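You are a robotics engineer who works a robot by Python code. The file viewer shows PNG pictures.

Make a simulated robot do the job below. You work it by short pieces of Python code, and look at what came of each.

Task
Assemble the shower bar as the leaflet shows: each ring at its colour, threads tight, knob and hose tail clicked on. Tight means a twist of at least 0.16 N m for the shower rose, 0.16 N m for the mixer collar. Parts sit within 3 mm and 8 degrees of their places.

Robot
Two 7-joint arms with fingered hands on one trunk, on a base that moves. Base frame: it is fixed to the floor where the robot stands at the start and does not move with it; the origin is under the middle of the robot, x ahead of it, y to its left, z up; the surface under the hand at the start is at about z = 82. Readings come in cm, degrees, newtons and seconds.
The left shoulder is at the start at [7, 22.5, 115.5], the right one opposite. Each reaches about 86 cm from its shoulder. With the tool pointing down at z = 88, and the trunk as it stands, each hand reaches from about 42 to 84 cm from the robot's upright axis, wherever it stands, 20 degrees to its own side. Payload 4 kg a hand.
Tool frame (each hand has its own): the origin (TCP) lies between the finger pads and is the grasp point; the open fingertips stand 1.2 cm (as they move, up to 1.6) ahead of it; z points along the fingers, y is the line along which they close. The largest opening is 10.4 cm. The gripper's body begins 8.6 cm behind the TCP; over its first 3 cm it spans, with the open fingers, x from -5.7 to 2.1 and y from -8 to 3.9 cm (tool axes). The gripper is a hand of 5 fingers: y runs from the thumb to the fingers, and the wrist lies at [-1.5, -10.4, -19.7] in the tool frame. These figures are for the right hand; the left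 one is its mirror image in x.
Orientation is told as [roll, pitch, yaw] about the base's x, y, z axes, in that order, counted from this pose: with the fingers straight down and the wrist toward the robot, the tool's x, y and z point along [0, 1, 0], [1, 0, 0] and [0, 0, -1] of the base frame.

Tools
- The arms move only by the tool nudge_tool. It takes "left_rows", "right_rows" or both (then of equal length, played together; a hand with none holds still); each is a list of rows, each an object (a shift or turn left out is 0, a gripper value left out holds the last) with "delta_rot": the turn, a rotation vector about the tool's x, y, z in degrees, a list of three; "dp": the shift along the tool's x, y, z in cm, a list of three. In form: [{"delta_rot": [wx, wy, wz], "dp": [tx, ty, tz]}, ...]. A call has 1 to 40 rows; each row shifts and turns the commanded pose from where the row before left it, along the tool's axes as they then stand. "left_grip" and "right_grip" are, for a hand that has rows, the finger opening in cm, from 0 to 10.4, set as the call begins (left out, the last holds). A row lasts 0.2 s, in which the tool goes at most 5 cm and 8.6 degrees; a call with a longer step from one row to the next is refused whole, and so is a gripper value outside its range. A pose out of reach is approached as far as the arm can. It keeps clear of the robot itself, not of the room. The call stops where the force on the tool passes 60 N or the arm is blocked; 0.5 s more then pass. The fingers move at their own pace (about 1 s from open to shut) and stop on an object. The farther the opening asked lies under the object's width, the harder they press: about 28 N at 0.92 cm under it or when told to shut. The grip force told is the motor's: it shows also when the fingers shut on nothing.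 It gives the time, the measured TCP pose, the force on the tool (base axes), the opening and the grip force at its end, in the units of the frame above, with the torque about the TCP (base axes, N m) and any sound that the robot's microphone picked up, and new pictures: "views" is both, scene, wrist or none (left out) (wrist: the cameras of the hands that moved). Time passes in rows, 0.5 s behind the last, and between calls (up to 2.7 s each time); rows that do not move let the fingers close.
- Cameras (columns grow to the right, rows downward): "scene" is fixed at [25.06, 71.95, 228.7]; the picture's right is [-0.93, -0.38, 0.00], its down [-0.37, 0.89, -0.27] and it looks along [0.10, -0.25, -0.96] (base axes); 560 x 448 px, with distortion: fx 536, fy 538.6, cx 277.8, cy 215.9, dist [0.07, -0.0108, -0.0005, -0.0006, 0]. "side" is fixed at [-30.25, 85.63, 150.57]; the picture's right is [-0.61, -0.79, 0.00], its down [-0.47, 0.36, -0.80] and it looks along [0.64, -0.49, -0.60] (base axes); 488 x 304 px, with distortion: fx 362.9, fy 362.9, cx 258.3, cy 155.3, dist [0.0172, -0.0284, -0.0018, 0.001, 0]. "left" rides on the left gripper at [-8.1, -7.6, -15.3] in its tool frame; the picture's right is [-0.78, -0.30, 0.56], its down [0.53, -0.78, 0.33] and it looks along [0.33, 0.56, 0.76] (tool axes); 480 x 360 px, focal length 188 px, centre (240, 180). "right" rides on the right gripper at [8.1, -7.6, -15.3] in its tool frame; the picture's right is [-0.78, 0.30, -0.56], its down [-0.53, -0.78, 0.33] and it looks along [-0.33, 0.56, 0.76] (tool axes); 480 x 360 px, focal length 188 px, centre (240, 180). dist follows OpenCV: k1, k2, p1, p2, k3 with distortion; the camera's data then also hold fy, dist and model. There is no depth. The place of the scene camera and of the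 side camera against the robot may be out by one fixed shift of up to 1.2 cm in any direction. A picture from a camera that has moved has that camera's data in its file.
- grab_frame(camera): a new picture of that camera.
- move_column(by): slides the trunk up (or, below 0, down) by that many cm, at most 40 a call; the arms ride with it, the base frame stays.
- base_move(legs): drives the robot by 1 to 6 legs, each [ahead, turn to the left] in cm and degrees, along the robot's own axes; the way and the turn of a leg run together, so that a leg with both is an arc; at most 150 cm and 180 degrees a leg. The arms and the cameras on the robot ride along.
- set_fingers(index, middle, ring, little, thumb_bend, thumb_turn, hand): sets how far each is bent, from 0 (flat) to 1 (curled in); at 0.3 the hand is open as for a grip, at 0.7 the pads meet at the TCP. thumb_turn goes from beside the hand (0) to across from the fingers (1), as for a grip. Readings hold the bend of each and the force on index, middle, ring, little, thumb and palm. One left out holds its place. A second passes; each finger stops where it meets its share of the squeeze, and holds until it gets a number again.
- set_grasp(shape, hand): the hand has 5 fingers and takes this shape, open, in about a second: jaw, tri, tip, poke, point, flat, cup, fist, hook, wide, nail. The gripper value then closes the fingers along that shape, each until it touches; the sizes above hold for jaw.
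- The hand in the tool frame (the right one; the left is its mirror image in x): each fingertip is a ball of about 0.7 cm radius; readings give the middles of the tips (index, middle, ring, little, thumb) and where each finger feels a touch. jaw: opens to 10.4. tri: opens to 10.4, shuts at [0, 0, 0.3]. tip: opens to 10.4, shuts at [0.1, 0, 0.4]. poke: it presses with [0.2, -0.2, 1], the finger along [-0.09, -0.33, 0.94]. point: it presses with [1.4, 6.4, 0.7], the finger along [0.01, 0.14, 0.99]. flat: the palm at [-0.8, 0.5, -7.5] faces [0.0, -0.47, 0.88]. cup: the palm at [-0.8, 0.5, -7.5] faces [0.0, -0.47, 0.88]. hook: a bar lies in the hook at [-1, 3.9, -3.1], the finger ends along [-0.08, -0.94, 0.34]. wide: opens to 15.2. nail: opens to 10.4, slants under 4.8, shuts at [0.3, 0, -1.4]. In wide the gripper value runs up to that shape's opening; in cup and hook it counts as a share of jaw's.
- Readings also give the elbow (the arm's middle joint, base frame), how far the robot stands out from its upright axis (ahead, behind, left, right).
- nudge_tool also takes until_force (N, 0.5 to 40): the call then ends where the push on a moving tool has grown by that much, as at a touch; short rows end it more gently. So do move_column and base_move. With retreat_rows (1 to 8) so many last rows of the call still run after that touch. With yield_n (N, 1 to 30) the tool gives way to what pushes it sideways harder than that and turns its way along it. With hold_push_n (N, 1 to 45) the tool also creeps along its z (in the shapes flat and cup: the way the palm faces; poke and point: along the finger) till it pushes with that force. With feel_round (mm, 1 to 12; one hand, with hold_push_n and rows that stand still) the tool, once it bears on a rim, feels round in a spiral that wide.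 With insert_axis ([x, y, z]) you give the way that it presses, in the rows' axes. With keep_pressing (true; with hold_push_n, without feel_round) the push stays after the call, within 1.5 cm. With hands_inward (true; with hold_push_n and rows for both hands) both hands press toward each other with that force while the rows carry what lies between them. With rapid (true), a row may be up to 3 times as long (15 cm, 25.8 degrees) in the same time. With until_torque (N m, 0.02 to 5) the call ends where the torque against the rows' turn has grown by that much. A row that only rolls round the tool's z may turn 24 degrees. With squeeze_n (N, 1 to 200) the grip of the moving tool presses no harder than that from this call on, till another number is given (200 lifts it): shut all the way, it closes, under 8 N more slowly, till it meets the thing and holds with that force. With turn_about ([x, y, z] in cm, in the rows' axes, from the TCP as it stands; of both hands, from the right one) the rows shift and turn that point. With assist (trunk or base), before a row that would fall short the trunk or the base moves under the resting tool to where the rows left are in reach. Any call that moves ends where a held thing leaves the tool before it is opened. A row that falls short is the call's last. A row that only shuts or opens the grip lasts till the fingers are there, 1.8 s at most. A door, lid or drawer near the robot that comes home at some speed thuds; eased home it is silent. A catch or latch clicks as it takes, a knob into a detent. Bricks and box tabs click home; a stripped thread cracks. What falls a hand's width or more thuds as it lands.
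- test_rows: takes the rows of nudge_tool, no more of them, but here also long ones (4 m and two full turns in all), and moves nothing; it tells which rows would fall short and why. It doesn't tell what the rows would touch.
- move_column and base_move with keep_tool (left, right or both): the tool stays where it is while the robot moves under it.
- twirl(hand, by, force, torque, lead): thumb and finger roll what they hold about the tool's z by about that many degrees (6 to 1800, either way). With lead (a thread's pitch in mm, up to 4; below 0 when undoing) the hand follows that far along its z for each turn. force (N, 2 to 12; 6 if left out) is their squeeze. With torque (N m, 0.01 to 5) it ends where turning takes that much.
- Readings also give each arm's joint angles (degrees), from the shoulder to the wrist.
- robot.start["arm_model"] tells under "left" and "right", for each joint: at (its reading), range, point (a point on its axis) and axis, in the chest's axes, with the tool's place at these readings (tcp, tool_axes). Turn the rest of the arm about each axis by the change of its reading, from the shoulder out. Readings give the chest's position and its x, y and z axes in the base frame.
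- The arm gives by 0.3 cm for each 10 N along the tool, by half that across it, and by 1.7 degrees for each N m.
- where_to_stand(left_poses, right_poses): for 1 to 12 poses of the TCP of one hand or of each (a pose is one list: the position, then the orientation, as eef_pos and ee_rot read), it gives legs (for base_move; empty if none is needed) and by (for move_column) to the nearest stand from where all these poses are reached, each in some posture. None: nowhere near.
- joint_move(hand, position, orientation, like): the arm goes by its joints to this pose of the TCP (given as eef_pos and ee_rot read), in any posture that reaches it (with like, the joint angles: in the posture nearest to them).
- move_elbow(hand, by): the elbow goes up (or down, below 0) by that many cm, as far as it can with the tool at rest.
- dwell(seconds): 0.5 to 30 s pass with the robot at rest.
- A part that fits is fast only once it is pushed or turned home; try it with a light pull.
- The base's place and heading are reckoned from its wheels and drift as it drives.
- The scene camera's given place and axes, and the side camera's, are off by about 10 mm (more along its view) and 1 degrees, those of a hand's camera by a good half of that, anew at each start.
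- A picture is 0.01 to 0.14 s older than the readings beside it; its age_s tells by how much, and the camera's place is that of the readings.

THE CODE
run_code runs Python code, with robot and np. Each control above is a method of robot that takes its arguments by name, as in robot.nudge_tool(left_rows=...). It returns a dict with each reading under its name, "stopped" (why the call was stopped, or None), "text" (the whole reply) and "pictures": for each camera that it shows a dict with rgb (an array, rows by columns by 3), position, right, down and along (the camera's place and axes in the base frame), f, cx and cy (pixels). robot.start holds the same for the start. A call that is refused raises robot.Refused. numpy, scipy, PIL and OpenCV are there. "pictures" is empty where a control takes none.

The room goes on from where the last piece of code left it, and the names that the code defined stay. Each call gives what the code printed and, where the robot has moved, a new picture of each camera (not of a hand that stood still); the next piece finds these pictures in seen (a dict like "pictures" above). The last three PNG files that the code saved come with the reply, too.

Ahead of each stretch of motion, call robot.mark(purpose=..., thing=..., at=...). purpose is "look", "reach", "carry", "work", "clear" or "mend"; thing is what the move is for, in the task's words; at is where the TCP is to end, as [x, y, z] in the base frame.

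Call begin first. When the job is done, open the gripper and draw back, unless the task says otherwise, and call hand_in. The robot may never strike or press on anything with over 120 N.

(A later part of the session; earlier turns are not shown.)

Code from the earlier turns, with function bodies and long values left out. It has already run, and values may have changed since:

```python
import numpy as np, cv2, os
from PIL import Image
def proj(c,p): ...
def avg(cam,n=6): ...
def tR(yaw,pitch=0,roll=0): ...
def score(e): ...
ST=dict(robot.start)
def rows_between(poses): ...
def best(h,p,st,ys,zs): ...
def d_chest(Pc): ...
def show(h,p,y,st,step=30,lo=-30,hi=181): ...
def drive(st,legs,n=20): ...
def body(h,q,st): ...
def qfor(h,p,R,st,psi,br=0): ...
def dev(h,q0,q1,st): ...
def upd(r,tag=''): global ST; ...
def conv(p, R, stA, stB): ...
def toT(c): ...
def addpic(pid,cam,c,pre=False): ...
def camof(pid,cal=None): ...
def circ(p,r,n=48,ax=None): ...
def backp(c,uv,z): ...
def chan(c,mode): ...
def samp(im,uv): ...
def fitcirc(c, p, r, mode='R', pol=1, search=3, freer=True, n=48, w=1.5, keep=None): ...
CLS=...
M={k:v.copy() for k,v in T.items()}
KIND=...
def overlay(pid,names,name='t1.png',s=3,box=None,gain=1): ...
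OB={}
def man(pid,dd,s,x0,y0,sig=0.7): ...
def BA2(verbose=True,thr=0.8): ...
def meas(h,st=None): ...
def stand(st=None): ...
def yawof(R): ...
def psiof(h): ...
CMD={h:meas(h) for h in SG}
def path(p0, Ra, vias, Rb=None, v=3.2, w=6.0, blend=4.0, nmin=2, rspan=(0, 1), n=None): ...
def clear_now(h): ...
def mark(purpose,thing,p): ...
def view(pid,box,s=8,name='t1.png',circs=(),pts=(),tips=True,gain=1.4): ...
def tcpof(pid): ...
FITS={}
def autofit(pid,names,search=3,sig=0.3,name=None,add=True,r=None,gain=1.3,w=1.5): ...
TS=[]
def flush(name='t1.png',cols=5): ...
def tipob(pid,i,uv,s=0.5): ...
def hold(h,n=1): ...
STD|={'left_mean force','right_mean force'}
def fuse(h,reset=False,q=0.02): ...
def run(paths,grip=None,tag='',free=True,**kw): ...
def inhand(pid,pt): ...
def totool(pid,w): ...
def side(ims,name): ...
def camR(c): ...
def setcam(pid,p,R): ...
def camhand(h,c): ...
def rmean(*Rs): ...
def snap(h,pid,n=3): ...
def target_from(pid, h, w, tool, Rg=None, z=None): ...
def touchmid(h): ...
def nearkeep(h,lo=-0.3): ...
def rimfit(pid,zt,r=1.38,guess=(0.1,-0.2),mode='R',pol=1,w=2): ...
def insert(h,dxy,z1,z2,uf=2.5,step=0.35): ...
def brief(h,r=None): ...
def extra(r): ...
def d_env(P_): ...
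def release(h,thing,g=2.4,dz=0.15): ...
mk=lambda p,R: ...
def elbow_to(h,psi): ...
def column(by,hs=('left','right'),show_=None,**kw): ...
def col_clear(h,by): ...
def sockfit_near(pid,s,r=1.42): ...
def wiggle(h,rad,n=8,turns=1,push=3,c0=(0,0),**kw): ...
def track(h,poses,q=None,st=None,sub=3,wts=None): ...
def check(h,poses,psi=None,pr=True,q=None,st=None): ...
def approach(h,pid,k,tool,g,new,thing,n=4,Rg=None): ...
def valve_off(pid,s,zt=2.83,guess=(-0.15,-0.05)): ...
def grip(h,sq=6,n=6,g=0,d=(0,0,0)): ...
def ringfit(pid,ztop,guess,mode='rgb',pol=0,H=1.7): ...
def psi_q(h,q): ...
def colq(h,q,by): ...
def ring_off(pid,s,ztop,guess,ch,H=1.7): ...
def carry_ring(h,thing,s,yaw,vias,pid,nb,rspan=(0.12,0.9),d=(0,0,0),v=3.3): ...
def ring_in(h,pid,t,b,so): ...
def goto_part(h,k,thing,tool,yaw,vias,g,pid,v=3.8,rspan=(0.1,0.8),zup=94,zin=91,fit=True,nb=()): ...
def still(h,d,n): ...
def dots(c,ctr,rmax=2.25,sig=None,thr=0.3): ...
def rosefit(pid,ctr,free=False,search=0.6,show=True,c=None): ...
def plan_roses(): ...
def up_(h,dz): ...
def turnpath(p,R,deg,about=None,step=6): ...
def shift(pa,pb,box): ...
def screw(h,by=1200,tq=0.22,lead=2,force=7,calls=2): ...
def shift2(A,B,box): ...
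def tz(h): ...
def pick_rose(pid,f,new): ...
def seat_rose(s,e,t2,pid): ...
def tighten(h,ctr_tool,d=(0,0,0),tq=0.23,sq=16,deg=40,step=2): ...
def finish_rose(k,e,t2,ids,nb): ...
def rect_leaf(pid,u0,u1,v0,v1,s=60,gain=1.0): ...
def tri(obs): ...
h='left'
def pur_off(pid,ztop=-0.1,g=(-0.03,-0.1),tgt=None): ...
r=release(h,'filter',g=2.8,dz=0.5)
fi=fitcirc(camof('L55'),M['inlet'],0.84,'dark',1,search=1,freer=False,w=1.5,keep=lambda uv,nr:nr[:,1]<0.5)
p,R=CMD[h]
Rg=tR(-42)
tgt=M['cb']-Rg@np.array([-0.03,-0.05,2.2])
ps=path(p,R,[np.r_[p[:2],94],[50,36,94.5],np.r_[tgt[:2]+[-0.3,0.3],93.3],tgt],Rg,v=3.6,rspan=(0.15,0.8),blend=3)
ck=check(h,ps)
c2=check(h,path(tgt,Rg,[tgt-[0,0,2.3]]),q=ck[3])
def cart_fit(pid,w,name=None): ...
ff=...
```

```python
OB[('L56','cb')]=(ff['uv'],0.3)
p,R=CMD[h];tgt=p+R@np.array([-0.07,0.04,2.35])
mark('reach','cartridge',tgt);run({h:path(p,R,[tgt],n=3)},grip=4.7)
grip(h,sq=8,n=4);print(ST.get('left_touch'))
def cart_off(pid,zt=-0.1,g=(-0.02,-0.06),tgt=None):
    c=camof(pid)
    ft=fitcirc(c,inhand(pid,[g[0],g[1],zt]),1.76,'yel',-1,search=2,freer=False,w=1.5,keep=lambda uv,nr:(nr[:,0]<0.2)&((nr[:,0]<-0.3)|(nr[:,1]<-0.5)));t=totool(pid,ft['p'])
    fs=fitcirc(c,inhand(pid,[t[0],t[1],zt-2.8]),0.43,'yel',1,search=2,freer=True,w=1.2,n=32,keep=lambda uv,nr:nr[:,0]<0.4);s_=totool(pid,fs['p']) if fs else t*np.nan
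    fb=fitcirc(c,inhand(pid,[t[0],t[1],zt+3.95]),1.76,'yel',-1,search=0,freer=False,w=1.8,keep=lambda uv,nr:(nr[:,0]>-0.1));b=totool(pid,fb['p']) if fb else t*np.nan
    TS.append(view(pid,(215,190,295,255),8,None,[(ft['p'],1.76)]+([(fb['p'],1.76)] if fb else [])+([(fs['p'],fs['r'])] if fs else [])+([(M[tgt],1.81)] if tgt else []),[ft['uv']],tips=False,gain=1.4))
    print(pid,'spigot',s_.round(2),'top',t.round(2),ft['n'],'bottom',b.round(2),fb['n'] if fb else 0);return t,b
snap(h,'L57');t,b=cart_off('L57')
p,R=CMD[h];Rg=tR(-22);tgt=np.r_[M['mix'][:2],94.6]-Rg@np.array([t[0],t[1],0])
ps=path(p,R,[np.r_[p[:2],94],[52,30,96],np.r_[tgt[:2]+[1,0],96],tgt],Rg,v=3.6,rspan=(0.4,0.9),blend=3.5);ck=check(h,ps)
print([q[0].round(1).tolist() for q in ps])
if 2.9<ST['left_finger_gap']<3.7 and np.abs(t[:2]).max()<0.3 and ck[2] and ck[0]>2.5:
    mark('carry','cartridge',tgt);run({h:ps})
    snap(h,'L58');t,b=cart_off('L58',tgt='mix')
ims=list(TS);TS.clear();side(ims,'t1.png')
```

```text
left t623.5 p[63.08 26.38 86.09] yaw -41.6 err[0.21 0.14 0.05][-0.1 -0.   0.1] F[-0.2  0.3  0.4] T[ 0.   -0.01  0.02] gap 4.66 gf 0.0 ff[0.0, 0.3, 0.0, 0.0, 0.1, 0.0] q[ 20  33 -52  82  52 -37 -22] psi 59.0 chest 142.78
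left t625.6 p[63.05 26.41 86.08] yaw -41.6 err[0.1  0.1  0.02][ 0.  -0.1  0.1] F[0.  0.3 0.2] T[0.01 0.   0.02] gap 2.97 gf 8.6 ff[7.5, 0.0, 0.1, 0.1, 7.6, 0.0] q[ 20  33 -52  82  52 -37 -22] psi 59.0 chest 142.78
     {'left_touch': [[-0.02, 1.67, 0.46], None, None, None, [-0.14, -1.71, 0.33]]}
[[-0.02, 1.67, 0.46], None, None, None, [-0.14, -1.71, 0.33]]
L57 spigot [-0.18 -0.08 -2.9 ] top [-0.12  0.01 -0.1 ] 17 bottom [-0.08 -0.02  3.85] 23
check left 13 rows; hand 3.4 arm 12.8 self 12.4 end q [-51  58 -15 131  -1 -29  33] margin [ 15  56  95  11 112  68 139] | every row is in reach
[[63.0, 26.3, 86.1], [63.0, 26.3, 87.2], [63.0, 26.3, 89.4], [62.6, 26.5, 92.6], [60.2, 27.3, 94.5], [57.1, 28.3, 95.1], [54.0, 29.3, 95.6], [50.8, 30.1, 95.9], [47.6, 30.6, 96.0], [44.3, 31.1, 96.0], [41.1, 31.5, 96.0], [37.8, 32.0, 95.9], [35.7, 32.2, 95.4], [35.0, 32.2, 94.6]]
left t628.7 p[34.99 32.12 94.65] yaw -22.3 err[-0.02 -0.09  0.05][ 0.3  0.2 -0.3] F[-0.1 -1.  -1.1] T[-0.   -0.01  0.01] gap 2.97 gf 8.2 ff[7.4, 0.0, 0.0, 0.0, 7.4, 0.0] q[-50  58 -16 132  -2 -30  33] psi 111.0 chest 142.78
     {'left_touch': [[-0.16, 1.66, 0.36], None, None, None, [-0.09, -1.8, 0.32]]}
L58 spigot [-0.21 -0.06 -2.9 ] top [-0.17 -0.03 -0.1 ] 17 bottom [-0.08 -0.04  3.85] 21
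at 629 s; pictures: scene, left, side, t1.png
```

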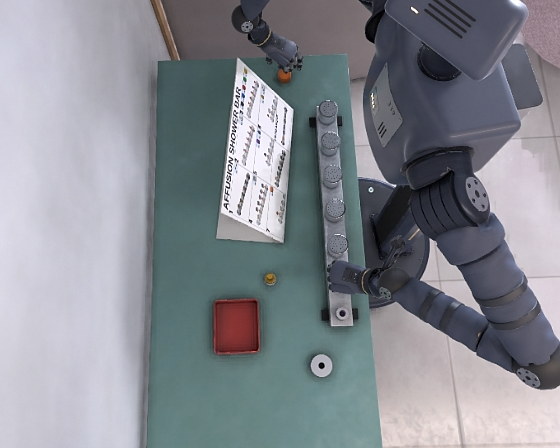

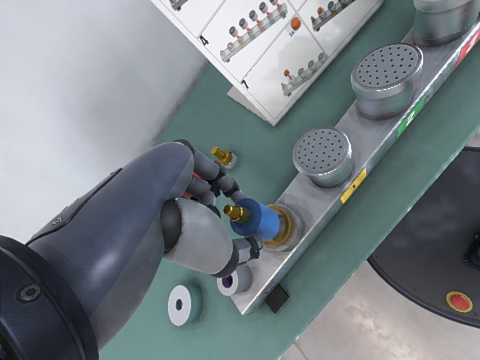

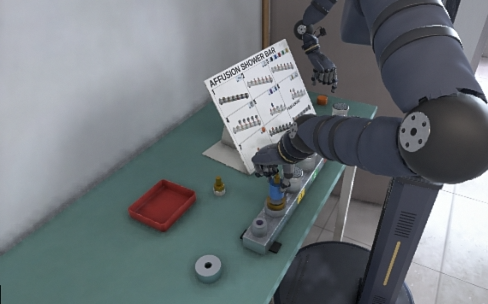

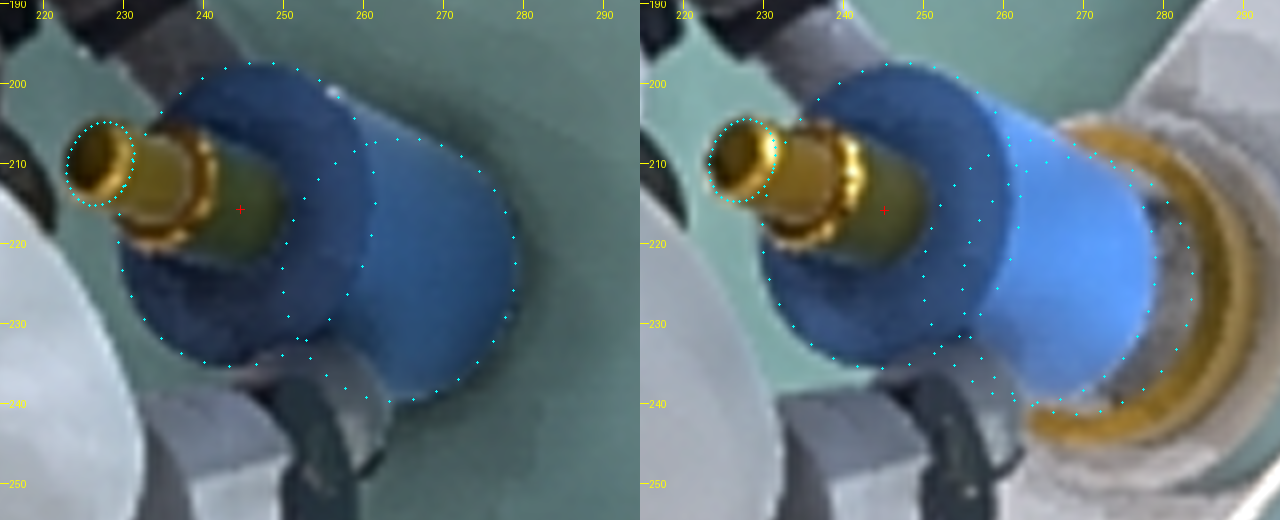

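```python
for k in ['A5','A4']:
    ff=rosefit('L58',M[k],free='z',show=False);OB[('L58',k)]=(ff['uv'],0.25)
fm=fitcirc(camof('L58'),M['mix'],1.805,'R',-1,search=1,freer=False,w=1.2,keep=lambda uv,nr:(nr[:,0]>0.0));print('mix',fm['p'].round(2),fm['n'],fm['rms']);OB[('L58','mix')]=(fm['uv'],0.3)
fi=fitcirc(camof('L58'),M['inlet'],0.84,'dark',1,search=1.5,freer=False,w=1.2);print('inlet',fi['p'].round(2),fi['n'],fi['rms']);OB[('L58','inlet')]=(fi['uv'],0.3)
autofit('L58',['collar'],search=3);TS.clear()
BA2(verbose=False)
so=totool('L58',M['mix']);so2=totool('L58',backp(camof('L58'),fm['uv'],M['mix'][2])[0]);print('socket in tool',so.round(2),so2.round(2),tcpof('L58')[0].round(2),CMD[h][0].round(2))
t,b=cart_off('L58',tgt='mix');flush('t1.png')
```

```text
L58 rose [35.07 22.52 91.39] phase 55.1 tilt [0. 0.] n 36 rms 0.06
L58 rose [35.22 12.5  91.36] phase 9.8 tilt [0. 0.] n 36 rms 0.08
mix [35.03 32.19 89.43] 9 0.47966140061656476
inlet [34.83 40.5  89.23] 33 0.1344597960085471
L58 collar d [-0.01 -0.06] r 2.829 rms 0.15 n 48 uv [178.5 304.2]
socket in tool [-0.08 -0.02  5.18] [0.08 0.01 5.18] [35.04 32.14 94.61] [35.   32.16 94.63]
L58 spigot [-0.21 -0.05 -2.9 ] top [-0.17 -0.03 -0.1 ] 17 bottom [-0.08 -0.04  3.85] 22
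at 629 s; pictures: t1.png
```

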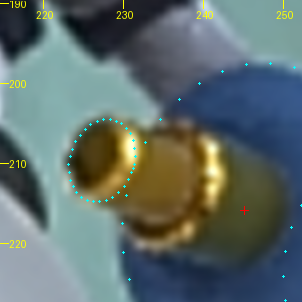

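```python
del OB[('L58','mix')]
BA2(verbose=False);so=totool('L58',M['mix']);print(so.round(2))
d=np.clip(so[:2]-np.array([-0.085,-0.035]),-0.1,0.1);print(d)
mark('carry','cartridge',np.r_[CMD[h][0][:2],90.65])
r=insert(h,d,93.55,90.65,uf=3,step=0.3)
snap(h,'L59');print(ST.get('left_touch'))
view('L59',(215,185,305,265),10,'t1.png',[(M['mix'],1.81),(M['mix'],2.25)],tips=False,gain=1.3)
```

```text
[-0.1  -0.    5.22]
[-0.01842132  0.03323752]
left t631.5 p[35.09 32.11 90.67] yaw -22.3 err[ 0.06 -0.01  0.02][ 0.2  0.  -0.1] F[0.4 0.1 0. ] T[-0.02  0.02 -0.01] gap 2.97 gf 8.5 ff[7.4, 0.0, 0.1, 0.0, 7.4, 0.1] q[-45  54 -22 124  -2 -26  30] psi 108.0 chest 142.78
     {'left_touch': [[-0.19, 1.76, 0.39], None, None, None, [-0.16, -1.85, 0.26]]}
[[-0.19, 1.76, 0.39], None, None, None, [-0.16, -1.85, 0.26]]
at 632 s; pictures: scene, left, side, t1.png
```

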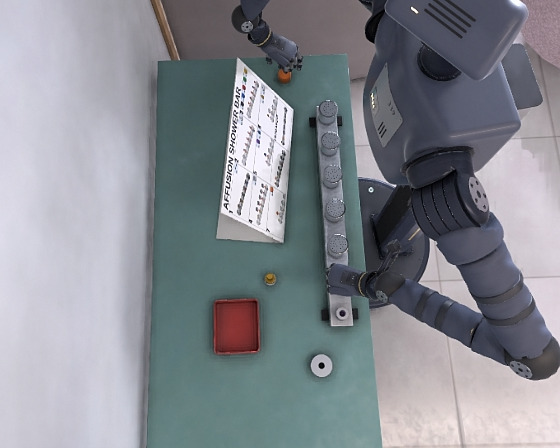

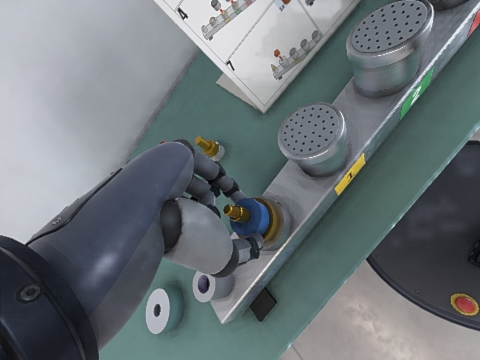

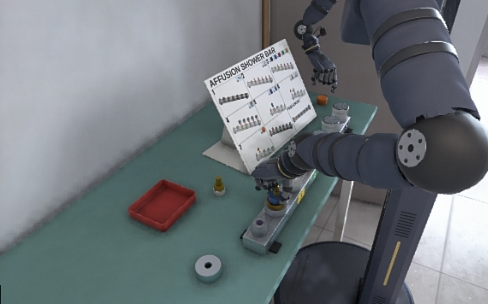

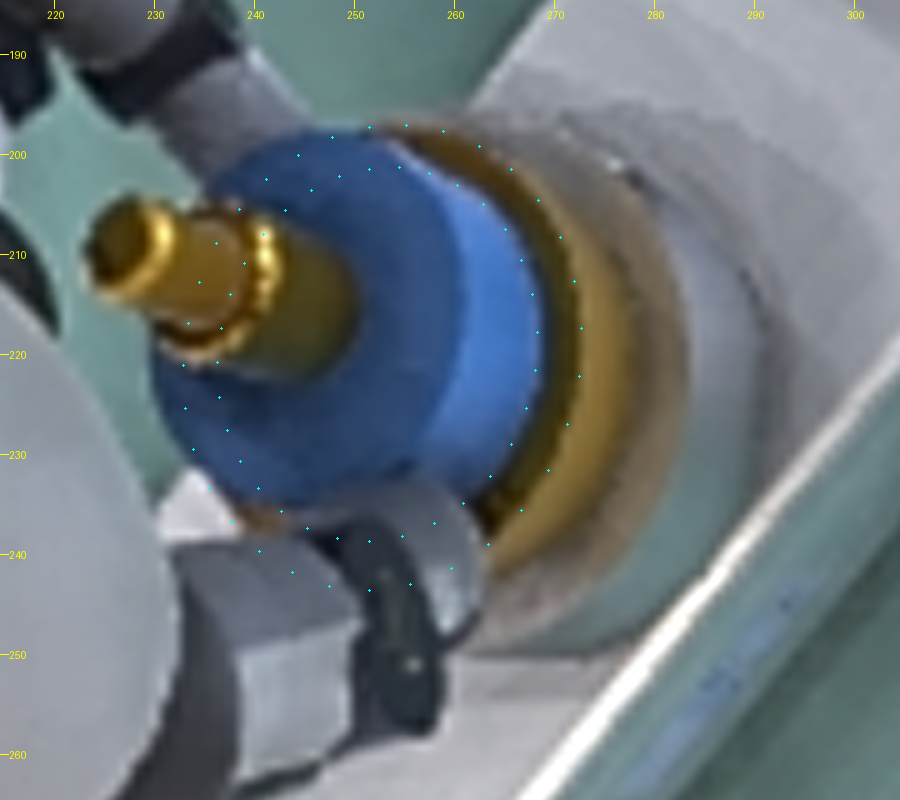

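```python
r=release(h,'cartridge',g=5.0,dz=0.6)
snap(h,'L60')
for k in ['A5','A4']:
    ff=rosefit('L60',M[k],free='z',show=False);OB[('L60',k)]=(ff['uv'],0.25)
fi=fitcirc(camof('L60'),M['inlet'],0.84,'dark',1,search=1.5,freer=False,w=1.2);print('inlet',fi['p'].round(2),fi['n'],fi['rms']);OB[('L60','inlet')]=(fi['uv'],0.3)
BA2(verbose=False)
def axis_z(pid,uv,xy):
    zs=np.arange(84,97,0.01);P=np.c_[np.tile(xy,(len(zs),1)),zs];d=np.linalg.norm(proj(camof(pid),P)-uv,axis=1);return round(zs[d.argmin()],2),round(d.min(),2)
ft=fitcirc(camof('L60'),np.r_[M['mix'][:2],90.1],1.76,'yel',-1,search=5,freer=False,w=1.5,keep=lambda uv,nr:(nr[:,0]<0.0));print('blue top',axis_z('L60',ft['uv'],M['mix'][:2]))
zt=axis_z('L60',ft['uv'],M['mix'][:2])[0]
view('L60',(215,185,305,265),10,'t1.png',[(M['mix'],2.25),(np.r_[M['mix'][:2],zt],1.76),(np.r_[M['mix'][:2],zt+2.8],0.43)],tips=False,gain=1.3)
```

```text
left t632.4 p[35.04 32.11 91.16] yaw -22.3 err[-0.01 -0.01 -0.1 ][ 0.   0.3 -0.1] F[-0.7  0.1  0. ] T[-0.03  0.01  0.  ] gap 3.7 gf 0.1 ff[0.0, 0.0, 0.0, 0.0, 0.0, 0.0] q[-46  55 -21 125  -2 -27  31] psi 109.0 chest 142.78
L60 rose [35.17 22.6  91.42] phase 55.1 tilt [0. 0.] n 36 rms 0.06
L60 rose [35.3  12.63 91.44] phase 9.7 tilt [0. 0.] n 36 rms 0.11
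inlet [34.93 40.61 89.23] 35 0.12912088665078797
blue top (np.float64(90.19), np.float64(0.17))
at 632 s; pictures: scene, left, side, t1.png
```

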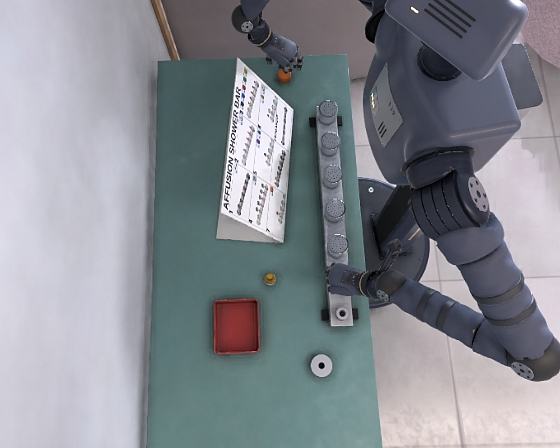

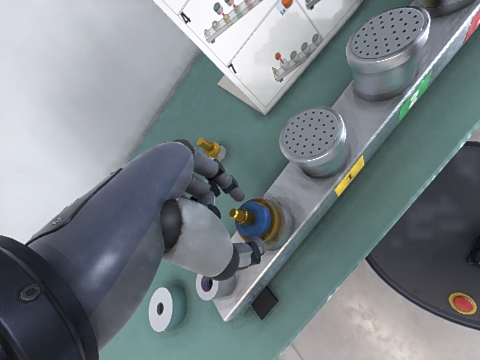

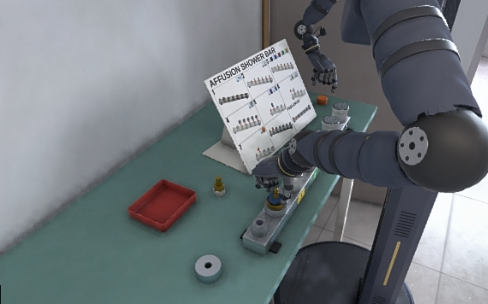

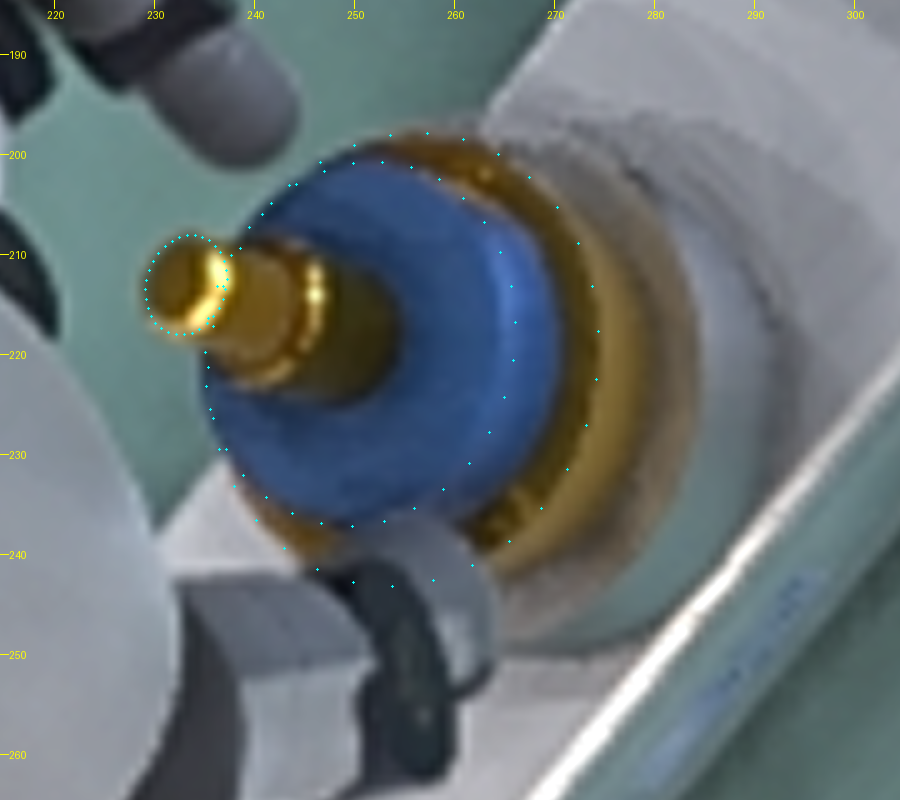

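```python
a=view('L53',(295,135,355,195),10,None,[(M['mix'],1.81),(np.r_[M['mix'][:2],86.2],1.81)],tips=False,gain=1.3)
CLS['tailtop']=(0.66,'R',1);KIND['tail']='tailtop'
autofit('L31',['tail'],search=2,w=1.2);autofit('L56',['tail'],search=3,w=1.5);autofit('L55',['tail'],search=2,w=1.2,add=False);flush('t2.png')
sd=BA2(verbose=False);print(M['tail'].round(2),sd['tail'].round(2))
xy=M['tail'][:2];cs=[(M['tail'],0.68),(np.r_[xy,85.2],0.68),(np.r_[xy,85.2],1.35),(np.r_[xy,84.0],1.35),(np.r_[xy,82.17],1.45)]
b=view('L31',(243,122,298,177),11,None,cs,tips=False,gain=1.4)
c_=view('L45',(130,295,190,355),10,None,cs,tips=False,gain=1.4)
d_=view('L56',(312,280,382,350),8,None,cs,tips=False,gain=1.6)
o=Image.new('RGB',(1220,1220));o.paste(a,(0,0));o.paste(b,(610,0));o.paste(c_,(0,610));o.paste(d_,(610,610));o.save('t1.png')
```

```text
L31 tail d [-0.12  0.08] r 0.696 rms 0.14 n 48 uv [258.6 137.4]
L56 tail d [-0.07 -0.03] r 0.697 rms 0.15 n 43 uv [339.4 325.6]
L55 tail d [-0.25  0.03] r 0.691 rms 0.14 n 38 uv [252.1  82.9]
[53.65 30.06 87.38] [0.05 0.04 0.07]
at 632 s; pictures: t2.png, t1.png
```

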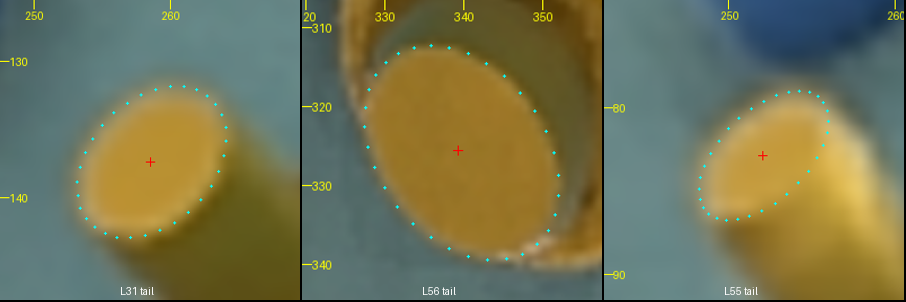

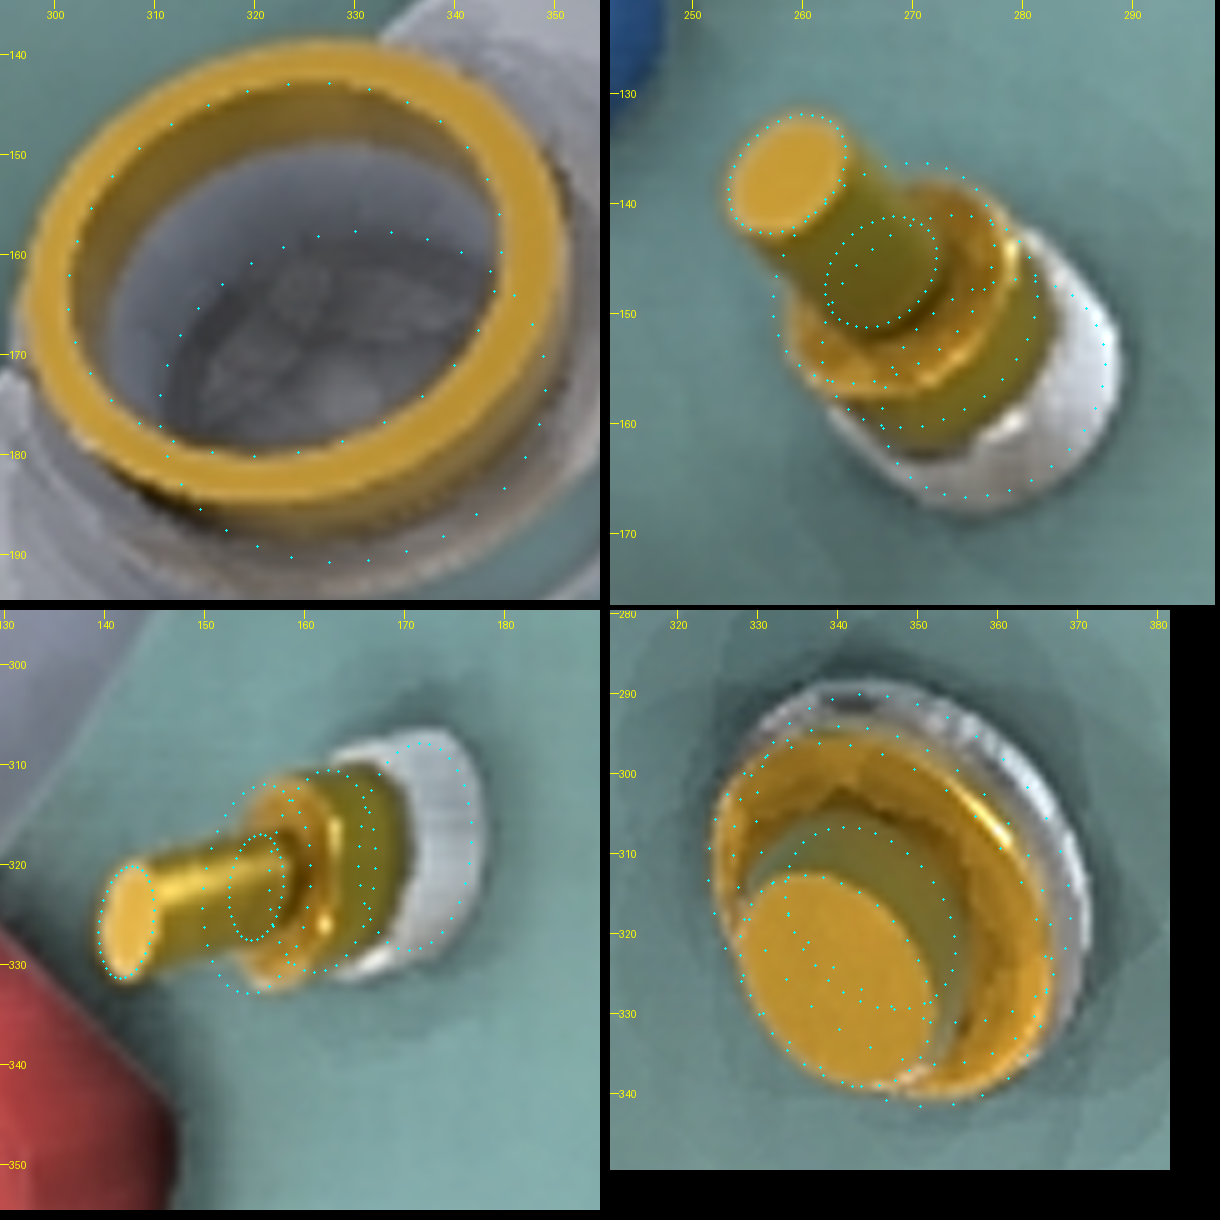

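```python
p,R=CMD[h];Rg=tR(-22);tgt=M['tail']-Rg@np.array([-0.05,-0.05,1.2])
ps=path(p,R,[np.r_[p[:2],96.3],np.r_[tgt[:2]+[-0.5,0],94],tgt],Rg,v=3.2,rspan=(0.15,0.8),blend=2.5);ck=check(h,ps);c2=check(h,path(tgt,Rg,[tgt-[0,0,2.5]]),q=ck[3])
print([q[0].round(1).tolist() for q in ps])
if ck[2] and min(ck[0],c2[0])>3:
    mark('reach','hose tail',tgt);run({h:ps},grip=3.2)
    snap(h,'L61');autofit('L61',['tail'],search=3,w=1.5);TS.clear();w=FITS[('L61','tail')]['p'];print(totool('L61',w).round(2),ST['left_fingertips'])
    xy=w[:2];cs=[(w,0.69),(np.r_[xy,84.85],0.69),(np.r_[xy,84.85],1.3),(np.r_[xy,83.5],1.3),(np.r_[xy,82.17],1.55)]
    view('L61',(215,180,305,265),10,'t1.png',cs,tips=True,gain=1.5)
```

```text
check left 11 rows; hand 7.5 arm 20.1 self 12.6 end q [ -2  43 -39 105  22 -39  14] margin [ 16  66 108  11 141  69 139] | every row is in reach
check left 2 rows; hand 7.5 arm 19.1 self 14.2 end q [ -2  41 -40 100  22 -36  13] margin [ 64  64 107  39 142  76 158] | not tested
[[35.0, 32.1, 91.2], [35.0, 32.1, 92.2], [35.1, 32.1, 94.2], [37.1, 31.9, 96.0], [40.0, 31.6, 95.7], [43.0, 31.2, 95.3], [46.0, 30.9, 94.9], [49.0, 30.6, 94.5], [51.9, 30.2, 94.0], [53.4, 30.1, 91.6], [53.6, 30.1, 89.6], [53.7, 30.1, 88.6]]
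left t635.1 p[53.68 30.13 88.58] yaw -22.0 err[-0.03  0.04  0.  ][-0.1 -0.1  0. ] F[-0.1  0.7 -0.5] T[-0.01  0.03  0.  ] gap 3.36 gf 0.0 ff[0.0, 0.1, 0.1, 0.0, 0.1, 0.0] q[ -3  42 -38 106  22 -40  14] psi 60.0 chest 142.78
L61 tail d [-0.15  0.15] r 0.641 rms 0.71 n 23 uv [251.1 221.3]
[ 0.06 -0.24  1.21] [[0.02, 2.27, 0.31], [0.94, -0.39, -4.69], [2.52, -0.74, -5.52], [3.63, -0.77, -6.14], [-0.02, -2.41, 0.28]]
at 635 s; pictures: scene, left, side, t1.png
```

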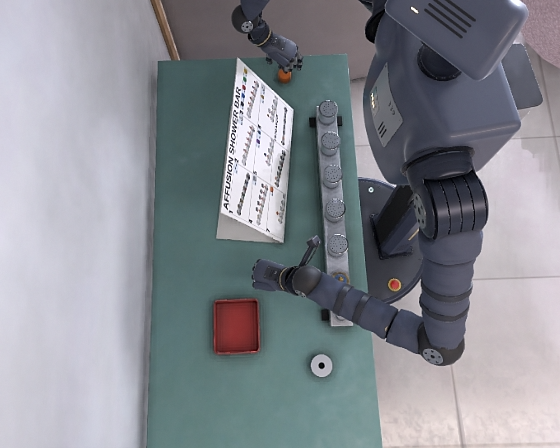

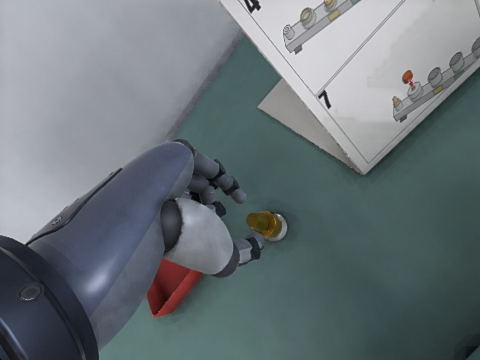

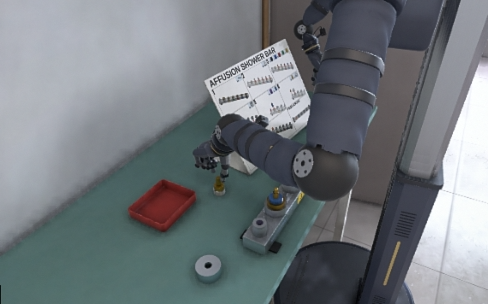

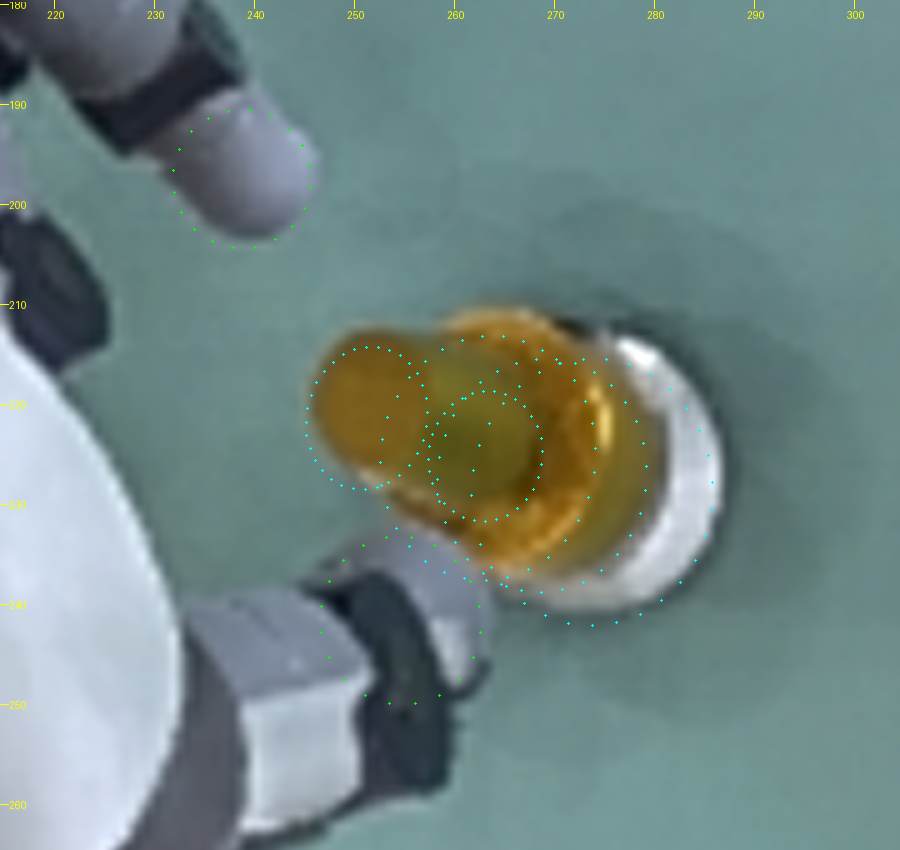

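```python
def tail_fit(pid,w,show=True,extra_c=()):
    c=camof(pid)
    ft=fitcirc(c,w,0.69,'yel',1,search=2.5,freer=False,w=1.5,keep=lambda uv,nr:(nr[:,0]*0.95+nr[:,1]*0.3<0.05));pt=ft['p']
    fb=fitcirc(c,pt-[0,0,3.88],1.3,'yel',1,search=0,freer=False,w=2,keep=lambda uv,nr:(nr[:,0]*0.95+nr[:,1]*0.3>0.1));pb=fb['p'] if fb else pt*np.nan
    if show:
        TS.append(view(pid,(220,190,295,250),9,None,[(pt,0.69),(pt-[0,0,2.53],1.3)]+([(pb,1.3)] if fb else [])+list(extra_c),tips=False,gain=1.5))
    t,b=totool(pid,pt),totool(pid,pb);print(pid,'top',t.round(2),ft['n'],'flange bottom',b.round(2),fb['n'] if fb else 0);return t,b,ft
t,b,ft=tail_fit('L61',M['tail']);OB[('L61','tail')]=(ft['uv'],0.25);side(list(TS),'t1.png');TS.clear()
```

```text
L61 top [-0.09 -0.11  1.21] 25 flange bottom [-0.12 -0.1   5.09] 13
at 635 s; pictures: t1.png
```

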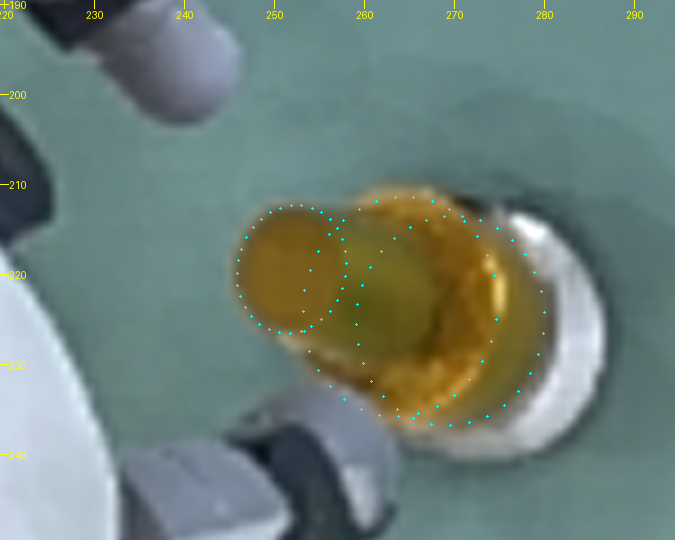

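```python
p,R=CMD[h];tgt=p+R@np.array([-0.05,-0.06,2.4])
mark('reach','hose tail',tgt);run({h:path(p,R,[tgt],n=3)},grip=2.5)
grip(h,sq=10,n=4);print(ST.get('left_touch'))
snap(h,'L62');t,b,ft=tail_fit('L62',inhand('L62',(-0.04,-0.05,-1.2)))
p,R=CMD[h];Rg=tR(-14);tgt=np.r_[M['inlet'][:2],94.2]-Rg@np.array([t[0],t[1],0])
lift=[(p,R),(p+[0,0,0.4],R),(p+[0,0,1.1],R),(p+[0,0,2.1],R)]
ps=lift[:-1]+path(p+[0,0,2.1],R,[np.r_[p[:2],94],[43,39,95.5],np.r_[tgt[:2]+[0.5,0],95.5],tgt],Rg,v=3.2,rspan=(0.3,0.9),blend=3.5);ck=check(h,ps)
print([q[0].round(1).tolist() for q in ps])
if 0.9<ST['left_finger_gap']<1.7 and np.abs(t[:2]).max()<0.3 and ck[2] and ck[0]>2.5:
    mark('carry','hose tail',tgt);run({h:ps})
    snap(h,'L63');t,b,ft=tail_fit('L63',inhand('L63',t),extra_c=[(M['inlet'],0.84)])
side(list(TS),'t1.png');TS.clear()
```

```text
left t636.2 p[53.62 30.09 86.14] yaw -22.0 err[-0.01  0.01 -0.04][-0.1 -0.   0. ] F[-0.2  0.1  0.9] T[-0.02  0.01  0.01] gap 2.41 gf 0.1 ff[0.0, 0.0, 0.1, 0.0, 0.0, 0.0] q[ -3  40 -40 101  22 -36  13] psi 60.0 chest 142.78
left t638.1 p[53.61 30.09 86.13] yaw -22.0 err[-0.01  0.01 -0.03][-0. -0.  0.] F[-0.3  0.1 -0.5] T[-0.02 -0.    0.  ] gap 1.05 gf 10.4 ff[9.2, 0.0, 0.0, 0.1, 9.2, 0.0] q[ -3  40 -39 101  22 -36  13] psi 60.0 chest 142.78
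     {'left_touch': [[0.01, 0.7, 0.37], None, None, None, [0.06, -0.83, 0.32]]}
[[0.01, 0.7, 0.37], None, None, None, [0.06, -0.83, 0.32]]
L62 top [-0.05 -0.12 -1.2 ] 25 flange bottom [-0.03 -0.13  2.68] 16
check left 14 rows; hand 7.4 arm 19.1 self 14.2 end q [-64  60   2 125   5 -19  36] margin [  2  64 108  17 139  71 135] | every row is in reach
[[53.6, 30.1, 86.2], [53.6, 30.1, 86.6], [53.6, 30.1, 87.3], [53.6, 30.1, 88.3], [53.6, 30.1, 89.3], [53.6, 30.1, 91.3], [52.4, 31.1, 93.8], [50.2, 32.9, 94.5], [47.9, 34.9, 94.8], [45.6, 36.8, 95.1], [43.1, 38.4, 95.4], [40.3, 39.5, 95.5], [37.4, 40.2, 95.5], [35.5, 40.6, 95.0], [35.0, 40.6, 94.2]]
left t641.4 p[34.93 40.56 94.18] yaw -14.1 err[-0.05 -0.05 -0.02][-0.  -0.2 -0.1] F[ 0.6  0.4 -1.9] T[0.   0.   0.03] gap 1.09 gf 9.9 ff[9.0, 0.0, 0.1, 0.0, 9.1, 0.0] q[-64  60   2 125   5 -19  36] psi 121.0 chest 142.78
     {'left_touch': [[-0.02, 0.7, 0.36], None, None, None, [-0.11, -0.83, 0.36]]}
L63 top [-0.07 -0.08 -1.2 ] 25 flange bottom [-0.07 -0.19  2.68] 19
at 641 s; pictures: scene, left, side, t1.png
```

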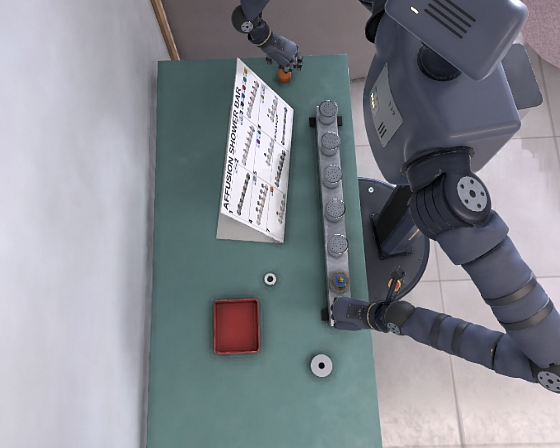

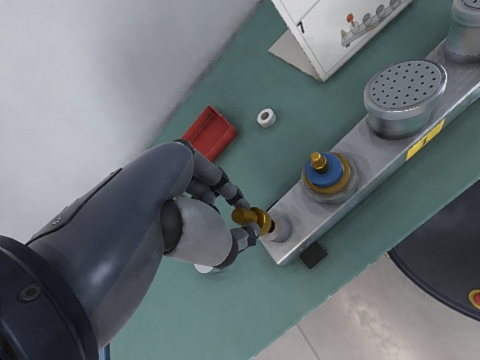

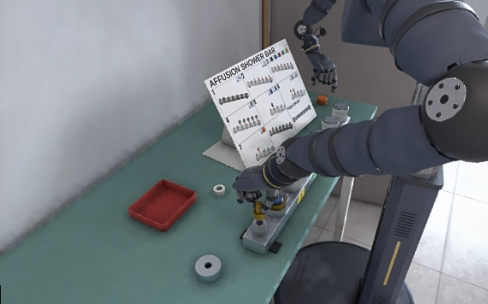

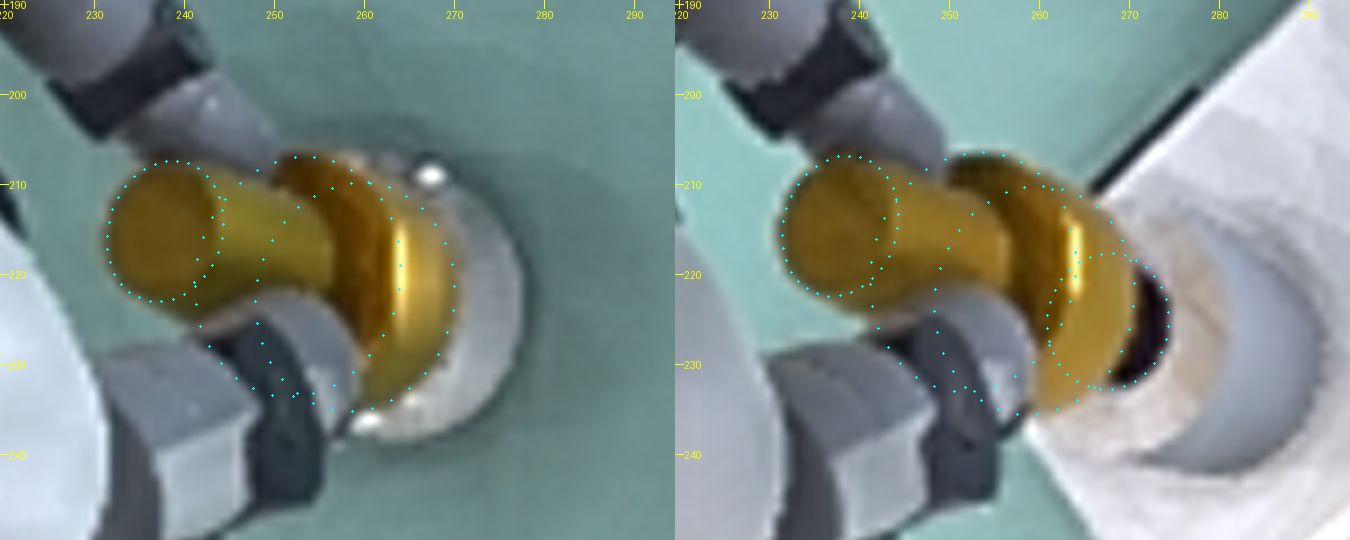

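```python
ff=rosefit('L63',M['A5'],free='z',show=False);OB[('L63','A5')]=(ff['uv'],0.25)
fi=fitcirc(camof('L63'),M['inlet'],0.84,'dark',1,search=0,freer=False,w=1.5,n=96,keep=lambda uv,nr:nr[:,0]>0.15);print(fi['p'].round(2),fi['n'],fi['rms']);OB[('L63','inlet')]=(fi['uv'],0.3)
BA2(verbose=False);so=totool('L63',M['inlet']);so2=totool('L63',backp(camof('L63'),fi['uv'],M['inlet'][2])[0]);print('bore in tool',so.round(2),so2.round(2),tcpof('L63')[0].round(2),CMD[h][0].round(2))
A,B=camof('L62')['rgb'],camof('L63')['rgb']
for box in [(229,205,250,225),(250,208,268,230)]: print(shift2(A,B,box))
sd_=avg('side',6);Image.fromarray(np.clip(sd_['rgb'][185:250,225:300]*1.3,0,255).astype(np.uint8)).resize((900,780),Image.BICUBIC).save('t2.png')
view('L63',(245,200,295,245),18,'t1.png',[(M['inlet'],0.84),(M['inlet'],1.55),(inhand('L63',(-0.06,-0.13,2.68)),1.33)],tips=False,gain=1.2)
```

```text
L63 rose [35.09 22.62 91.31] phase 55.1 tilt [0. 0.] n 36 rms 0.06
[34.83 40.6  89.24] 40 0.13272093570108004
bore in tool [ 0.03 -0.12  4.93] [ 0.03 -0.1   4.93] [34.94 40.54 94.17] [34.96 40.58 94.19]
(array([-0.02, -0.44]), 0.948)
(array([-0.21, -0.73]), 0.828)
at 641 s; pictures: t2.png, t1.png
```

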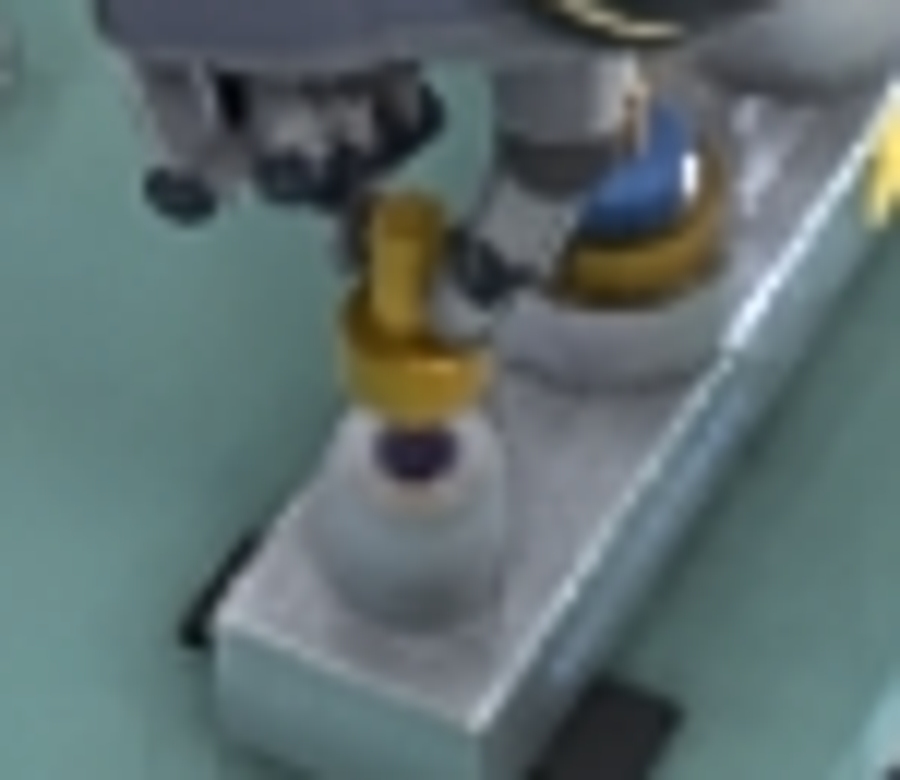

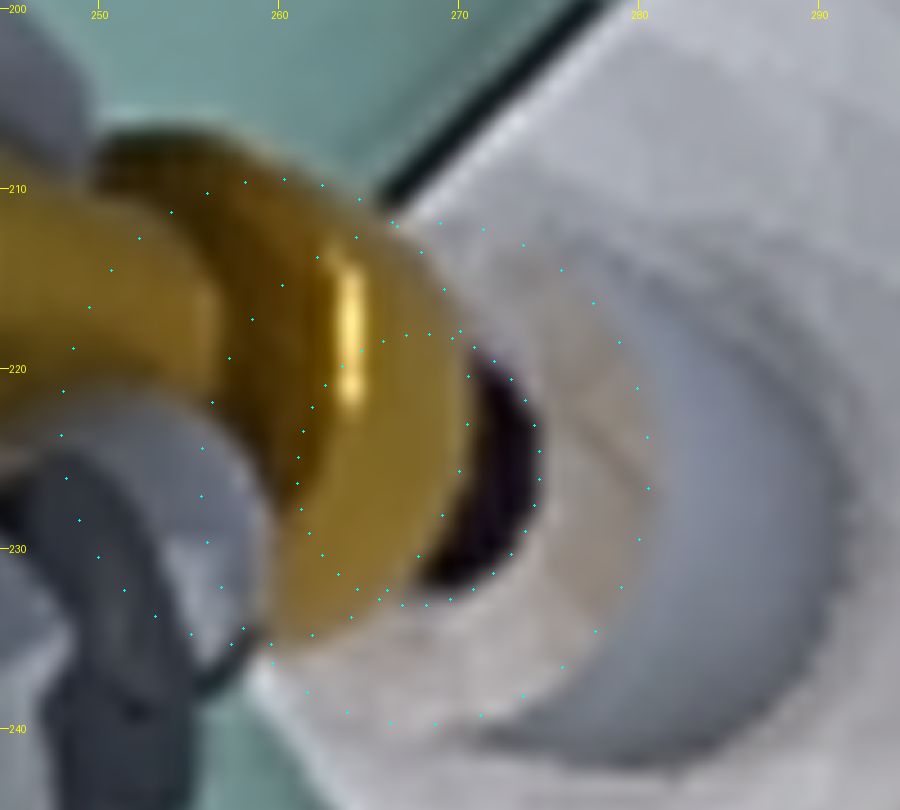

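```python
mark('carry','hose tail',np.r_[CMD[h][0][:2],91.9])
r=insert(h,(0.08,-0.01),93.4,91.85,uf=3,step=0.22);print([ (k,r[k]) for k in r if k not in STD and k!='pictures'])
snap(h,'L64');t,b,ft=tail_fit('L64',inhand('L64',t),extra_c=[(M['inlet'],1.55)])
ff=rosefit('L64',M['A5'],free='z',show=False);OB[('L64','A5')]=(ff['uv'],0.25)
side(list(TS),'t1.png');TS.clear()
sd_=avg('side',6);Image.fromarray(np.clip(sd_['rgb'][185:250,225:300]*1.3,0,255).astype(np.uint8)).resize((900,780),Image.BICUBIC).save('t2.png')
```

```text
left t644.0 p[34.83 40.53 92.07] yaw -14.1 err[-0.13 -0.13  0.22][-0.1  0.  -0. ] F[-1.  -2.  -1.3] T[ 0.01 -0.03  0.01] gap 1.13 gf 10.2 ff[8.6, 0.0, 0.1, 0.0, 9.5, 0.0] q[-58  58  -3 121   5 -18  35] psi 120.0 chest 142.7
    stopped in row 10 (left hand): the force on the tool changed by as much as was asked; the commanded pose now lies on the row's line, as far along as t {'left_touch': [[-0.04, 0.7, 0.31], None, None, None, [-0.14, -0.87, 0.31]], 'heard': 'snap'}
[('left_touch', [[-0.04, 0.7, 0.31], None, None, None, [-0.14, -0.87, 0.31]]), ('heard', 'snap'), ('stopped in row 10 (left hand)', "the force on the tool changed by as much as was asked; the commanded pose now lies on the row's line, as far along as the tool got")]
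L64 top [-0.12 -0.14 -1.2 ] 25 flange bottom [-0.2  -0.22  2.68] 18
L64 rose [35.01 22.55 91.45] phase 55.2 tilt [0. 0.] n 36 rms 0.07
at 644 s; pictures: scene, left, side, t1.png, t2.png
```

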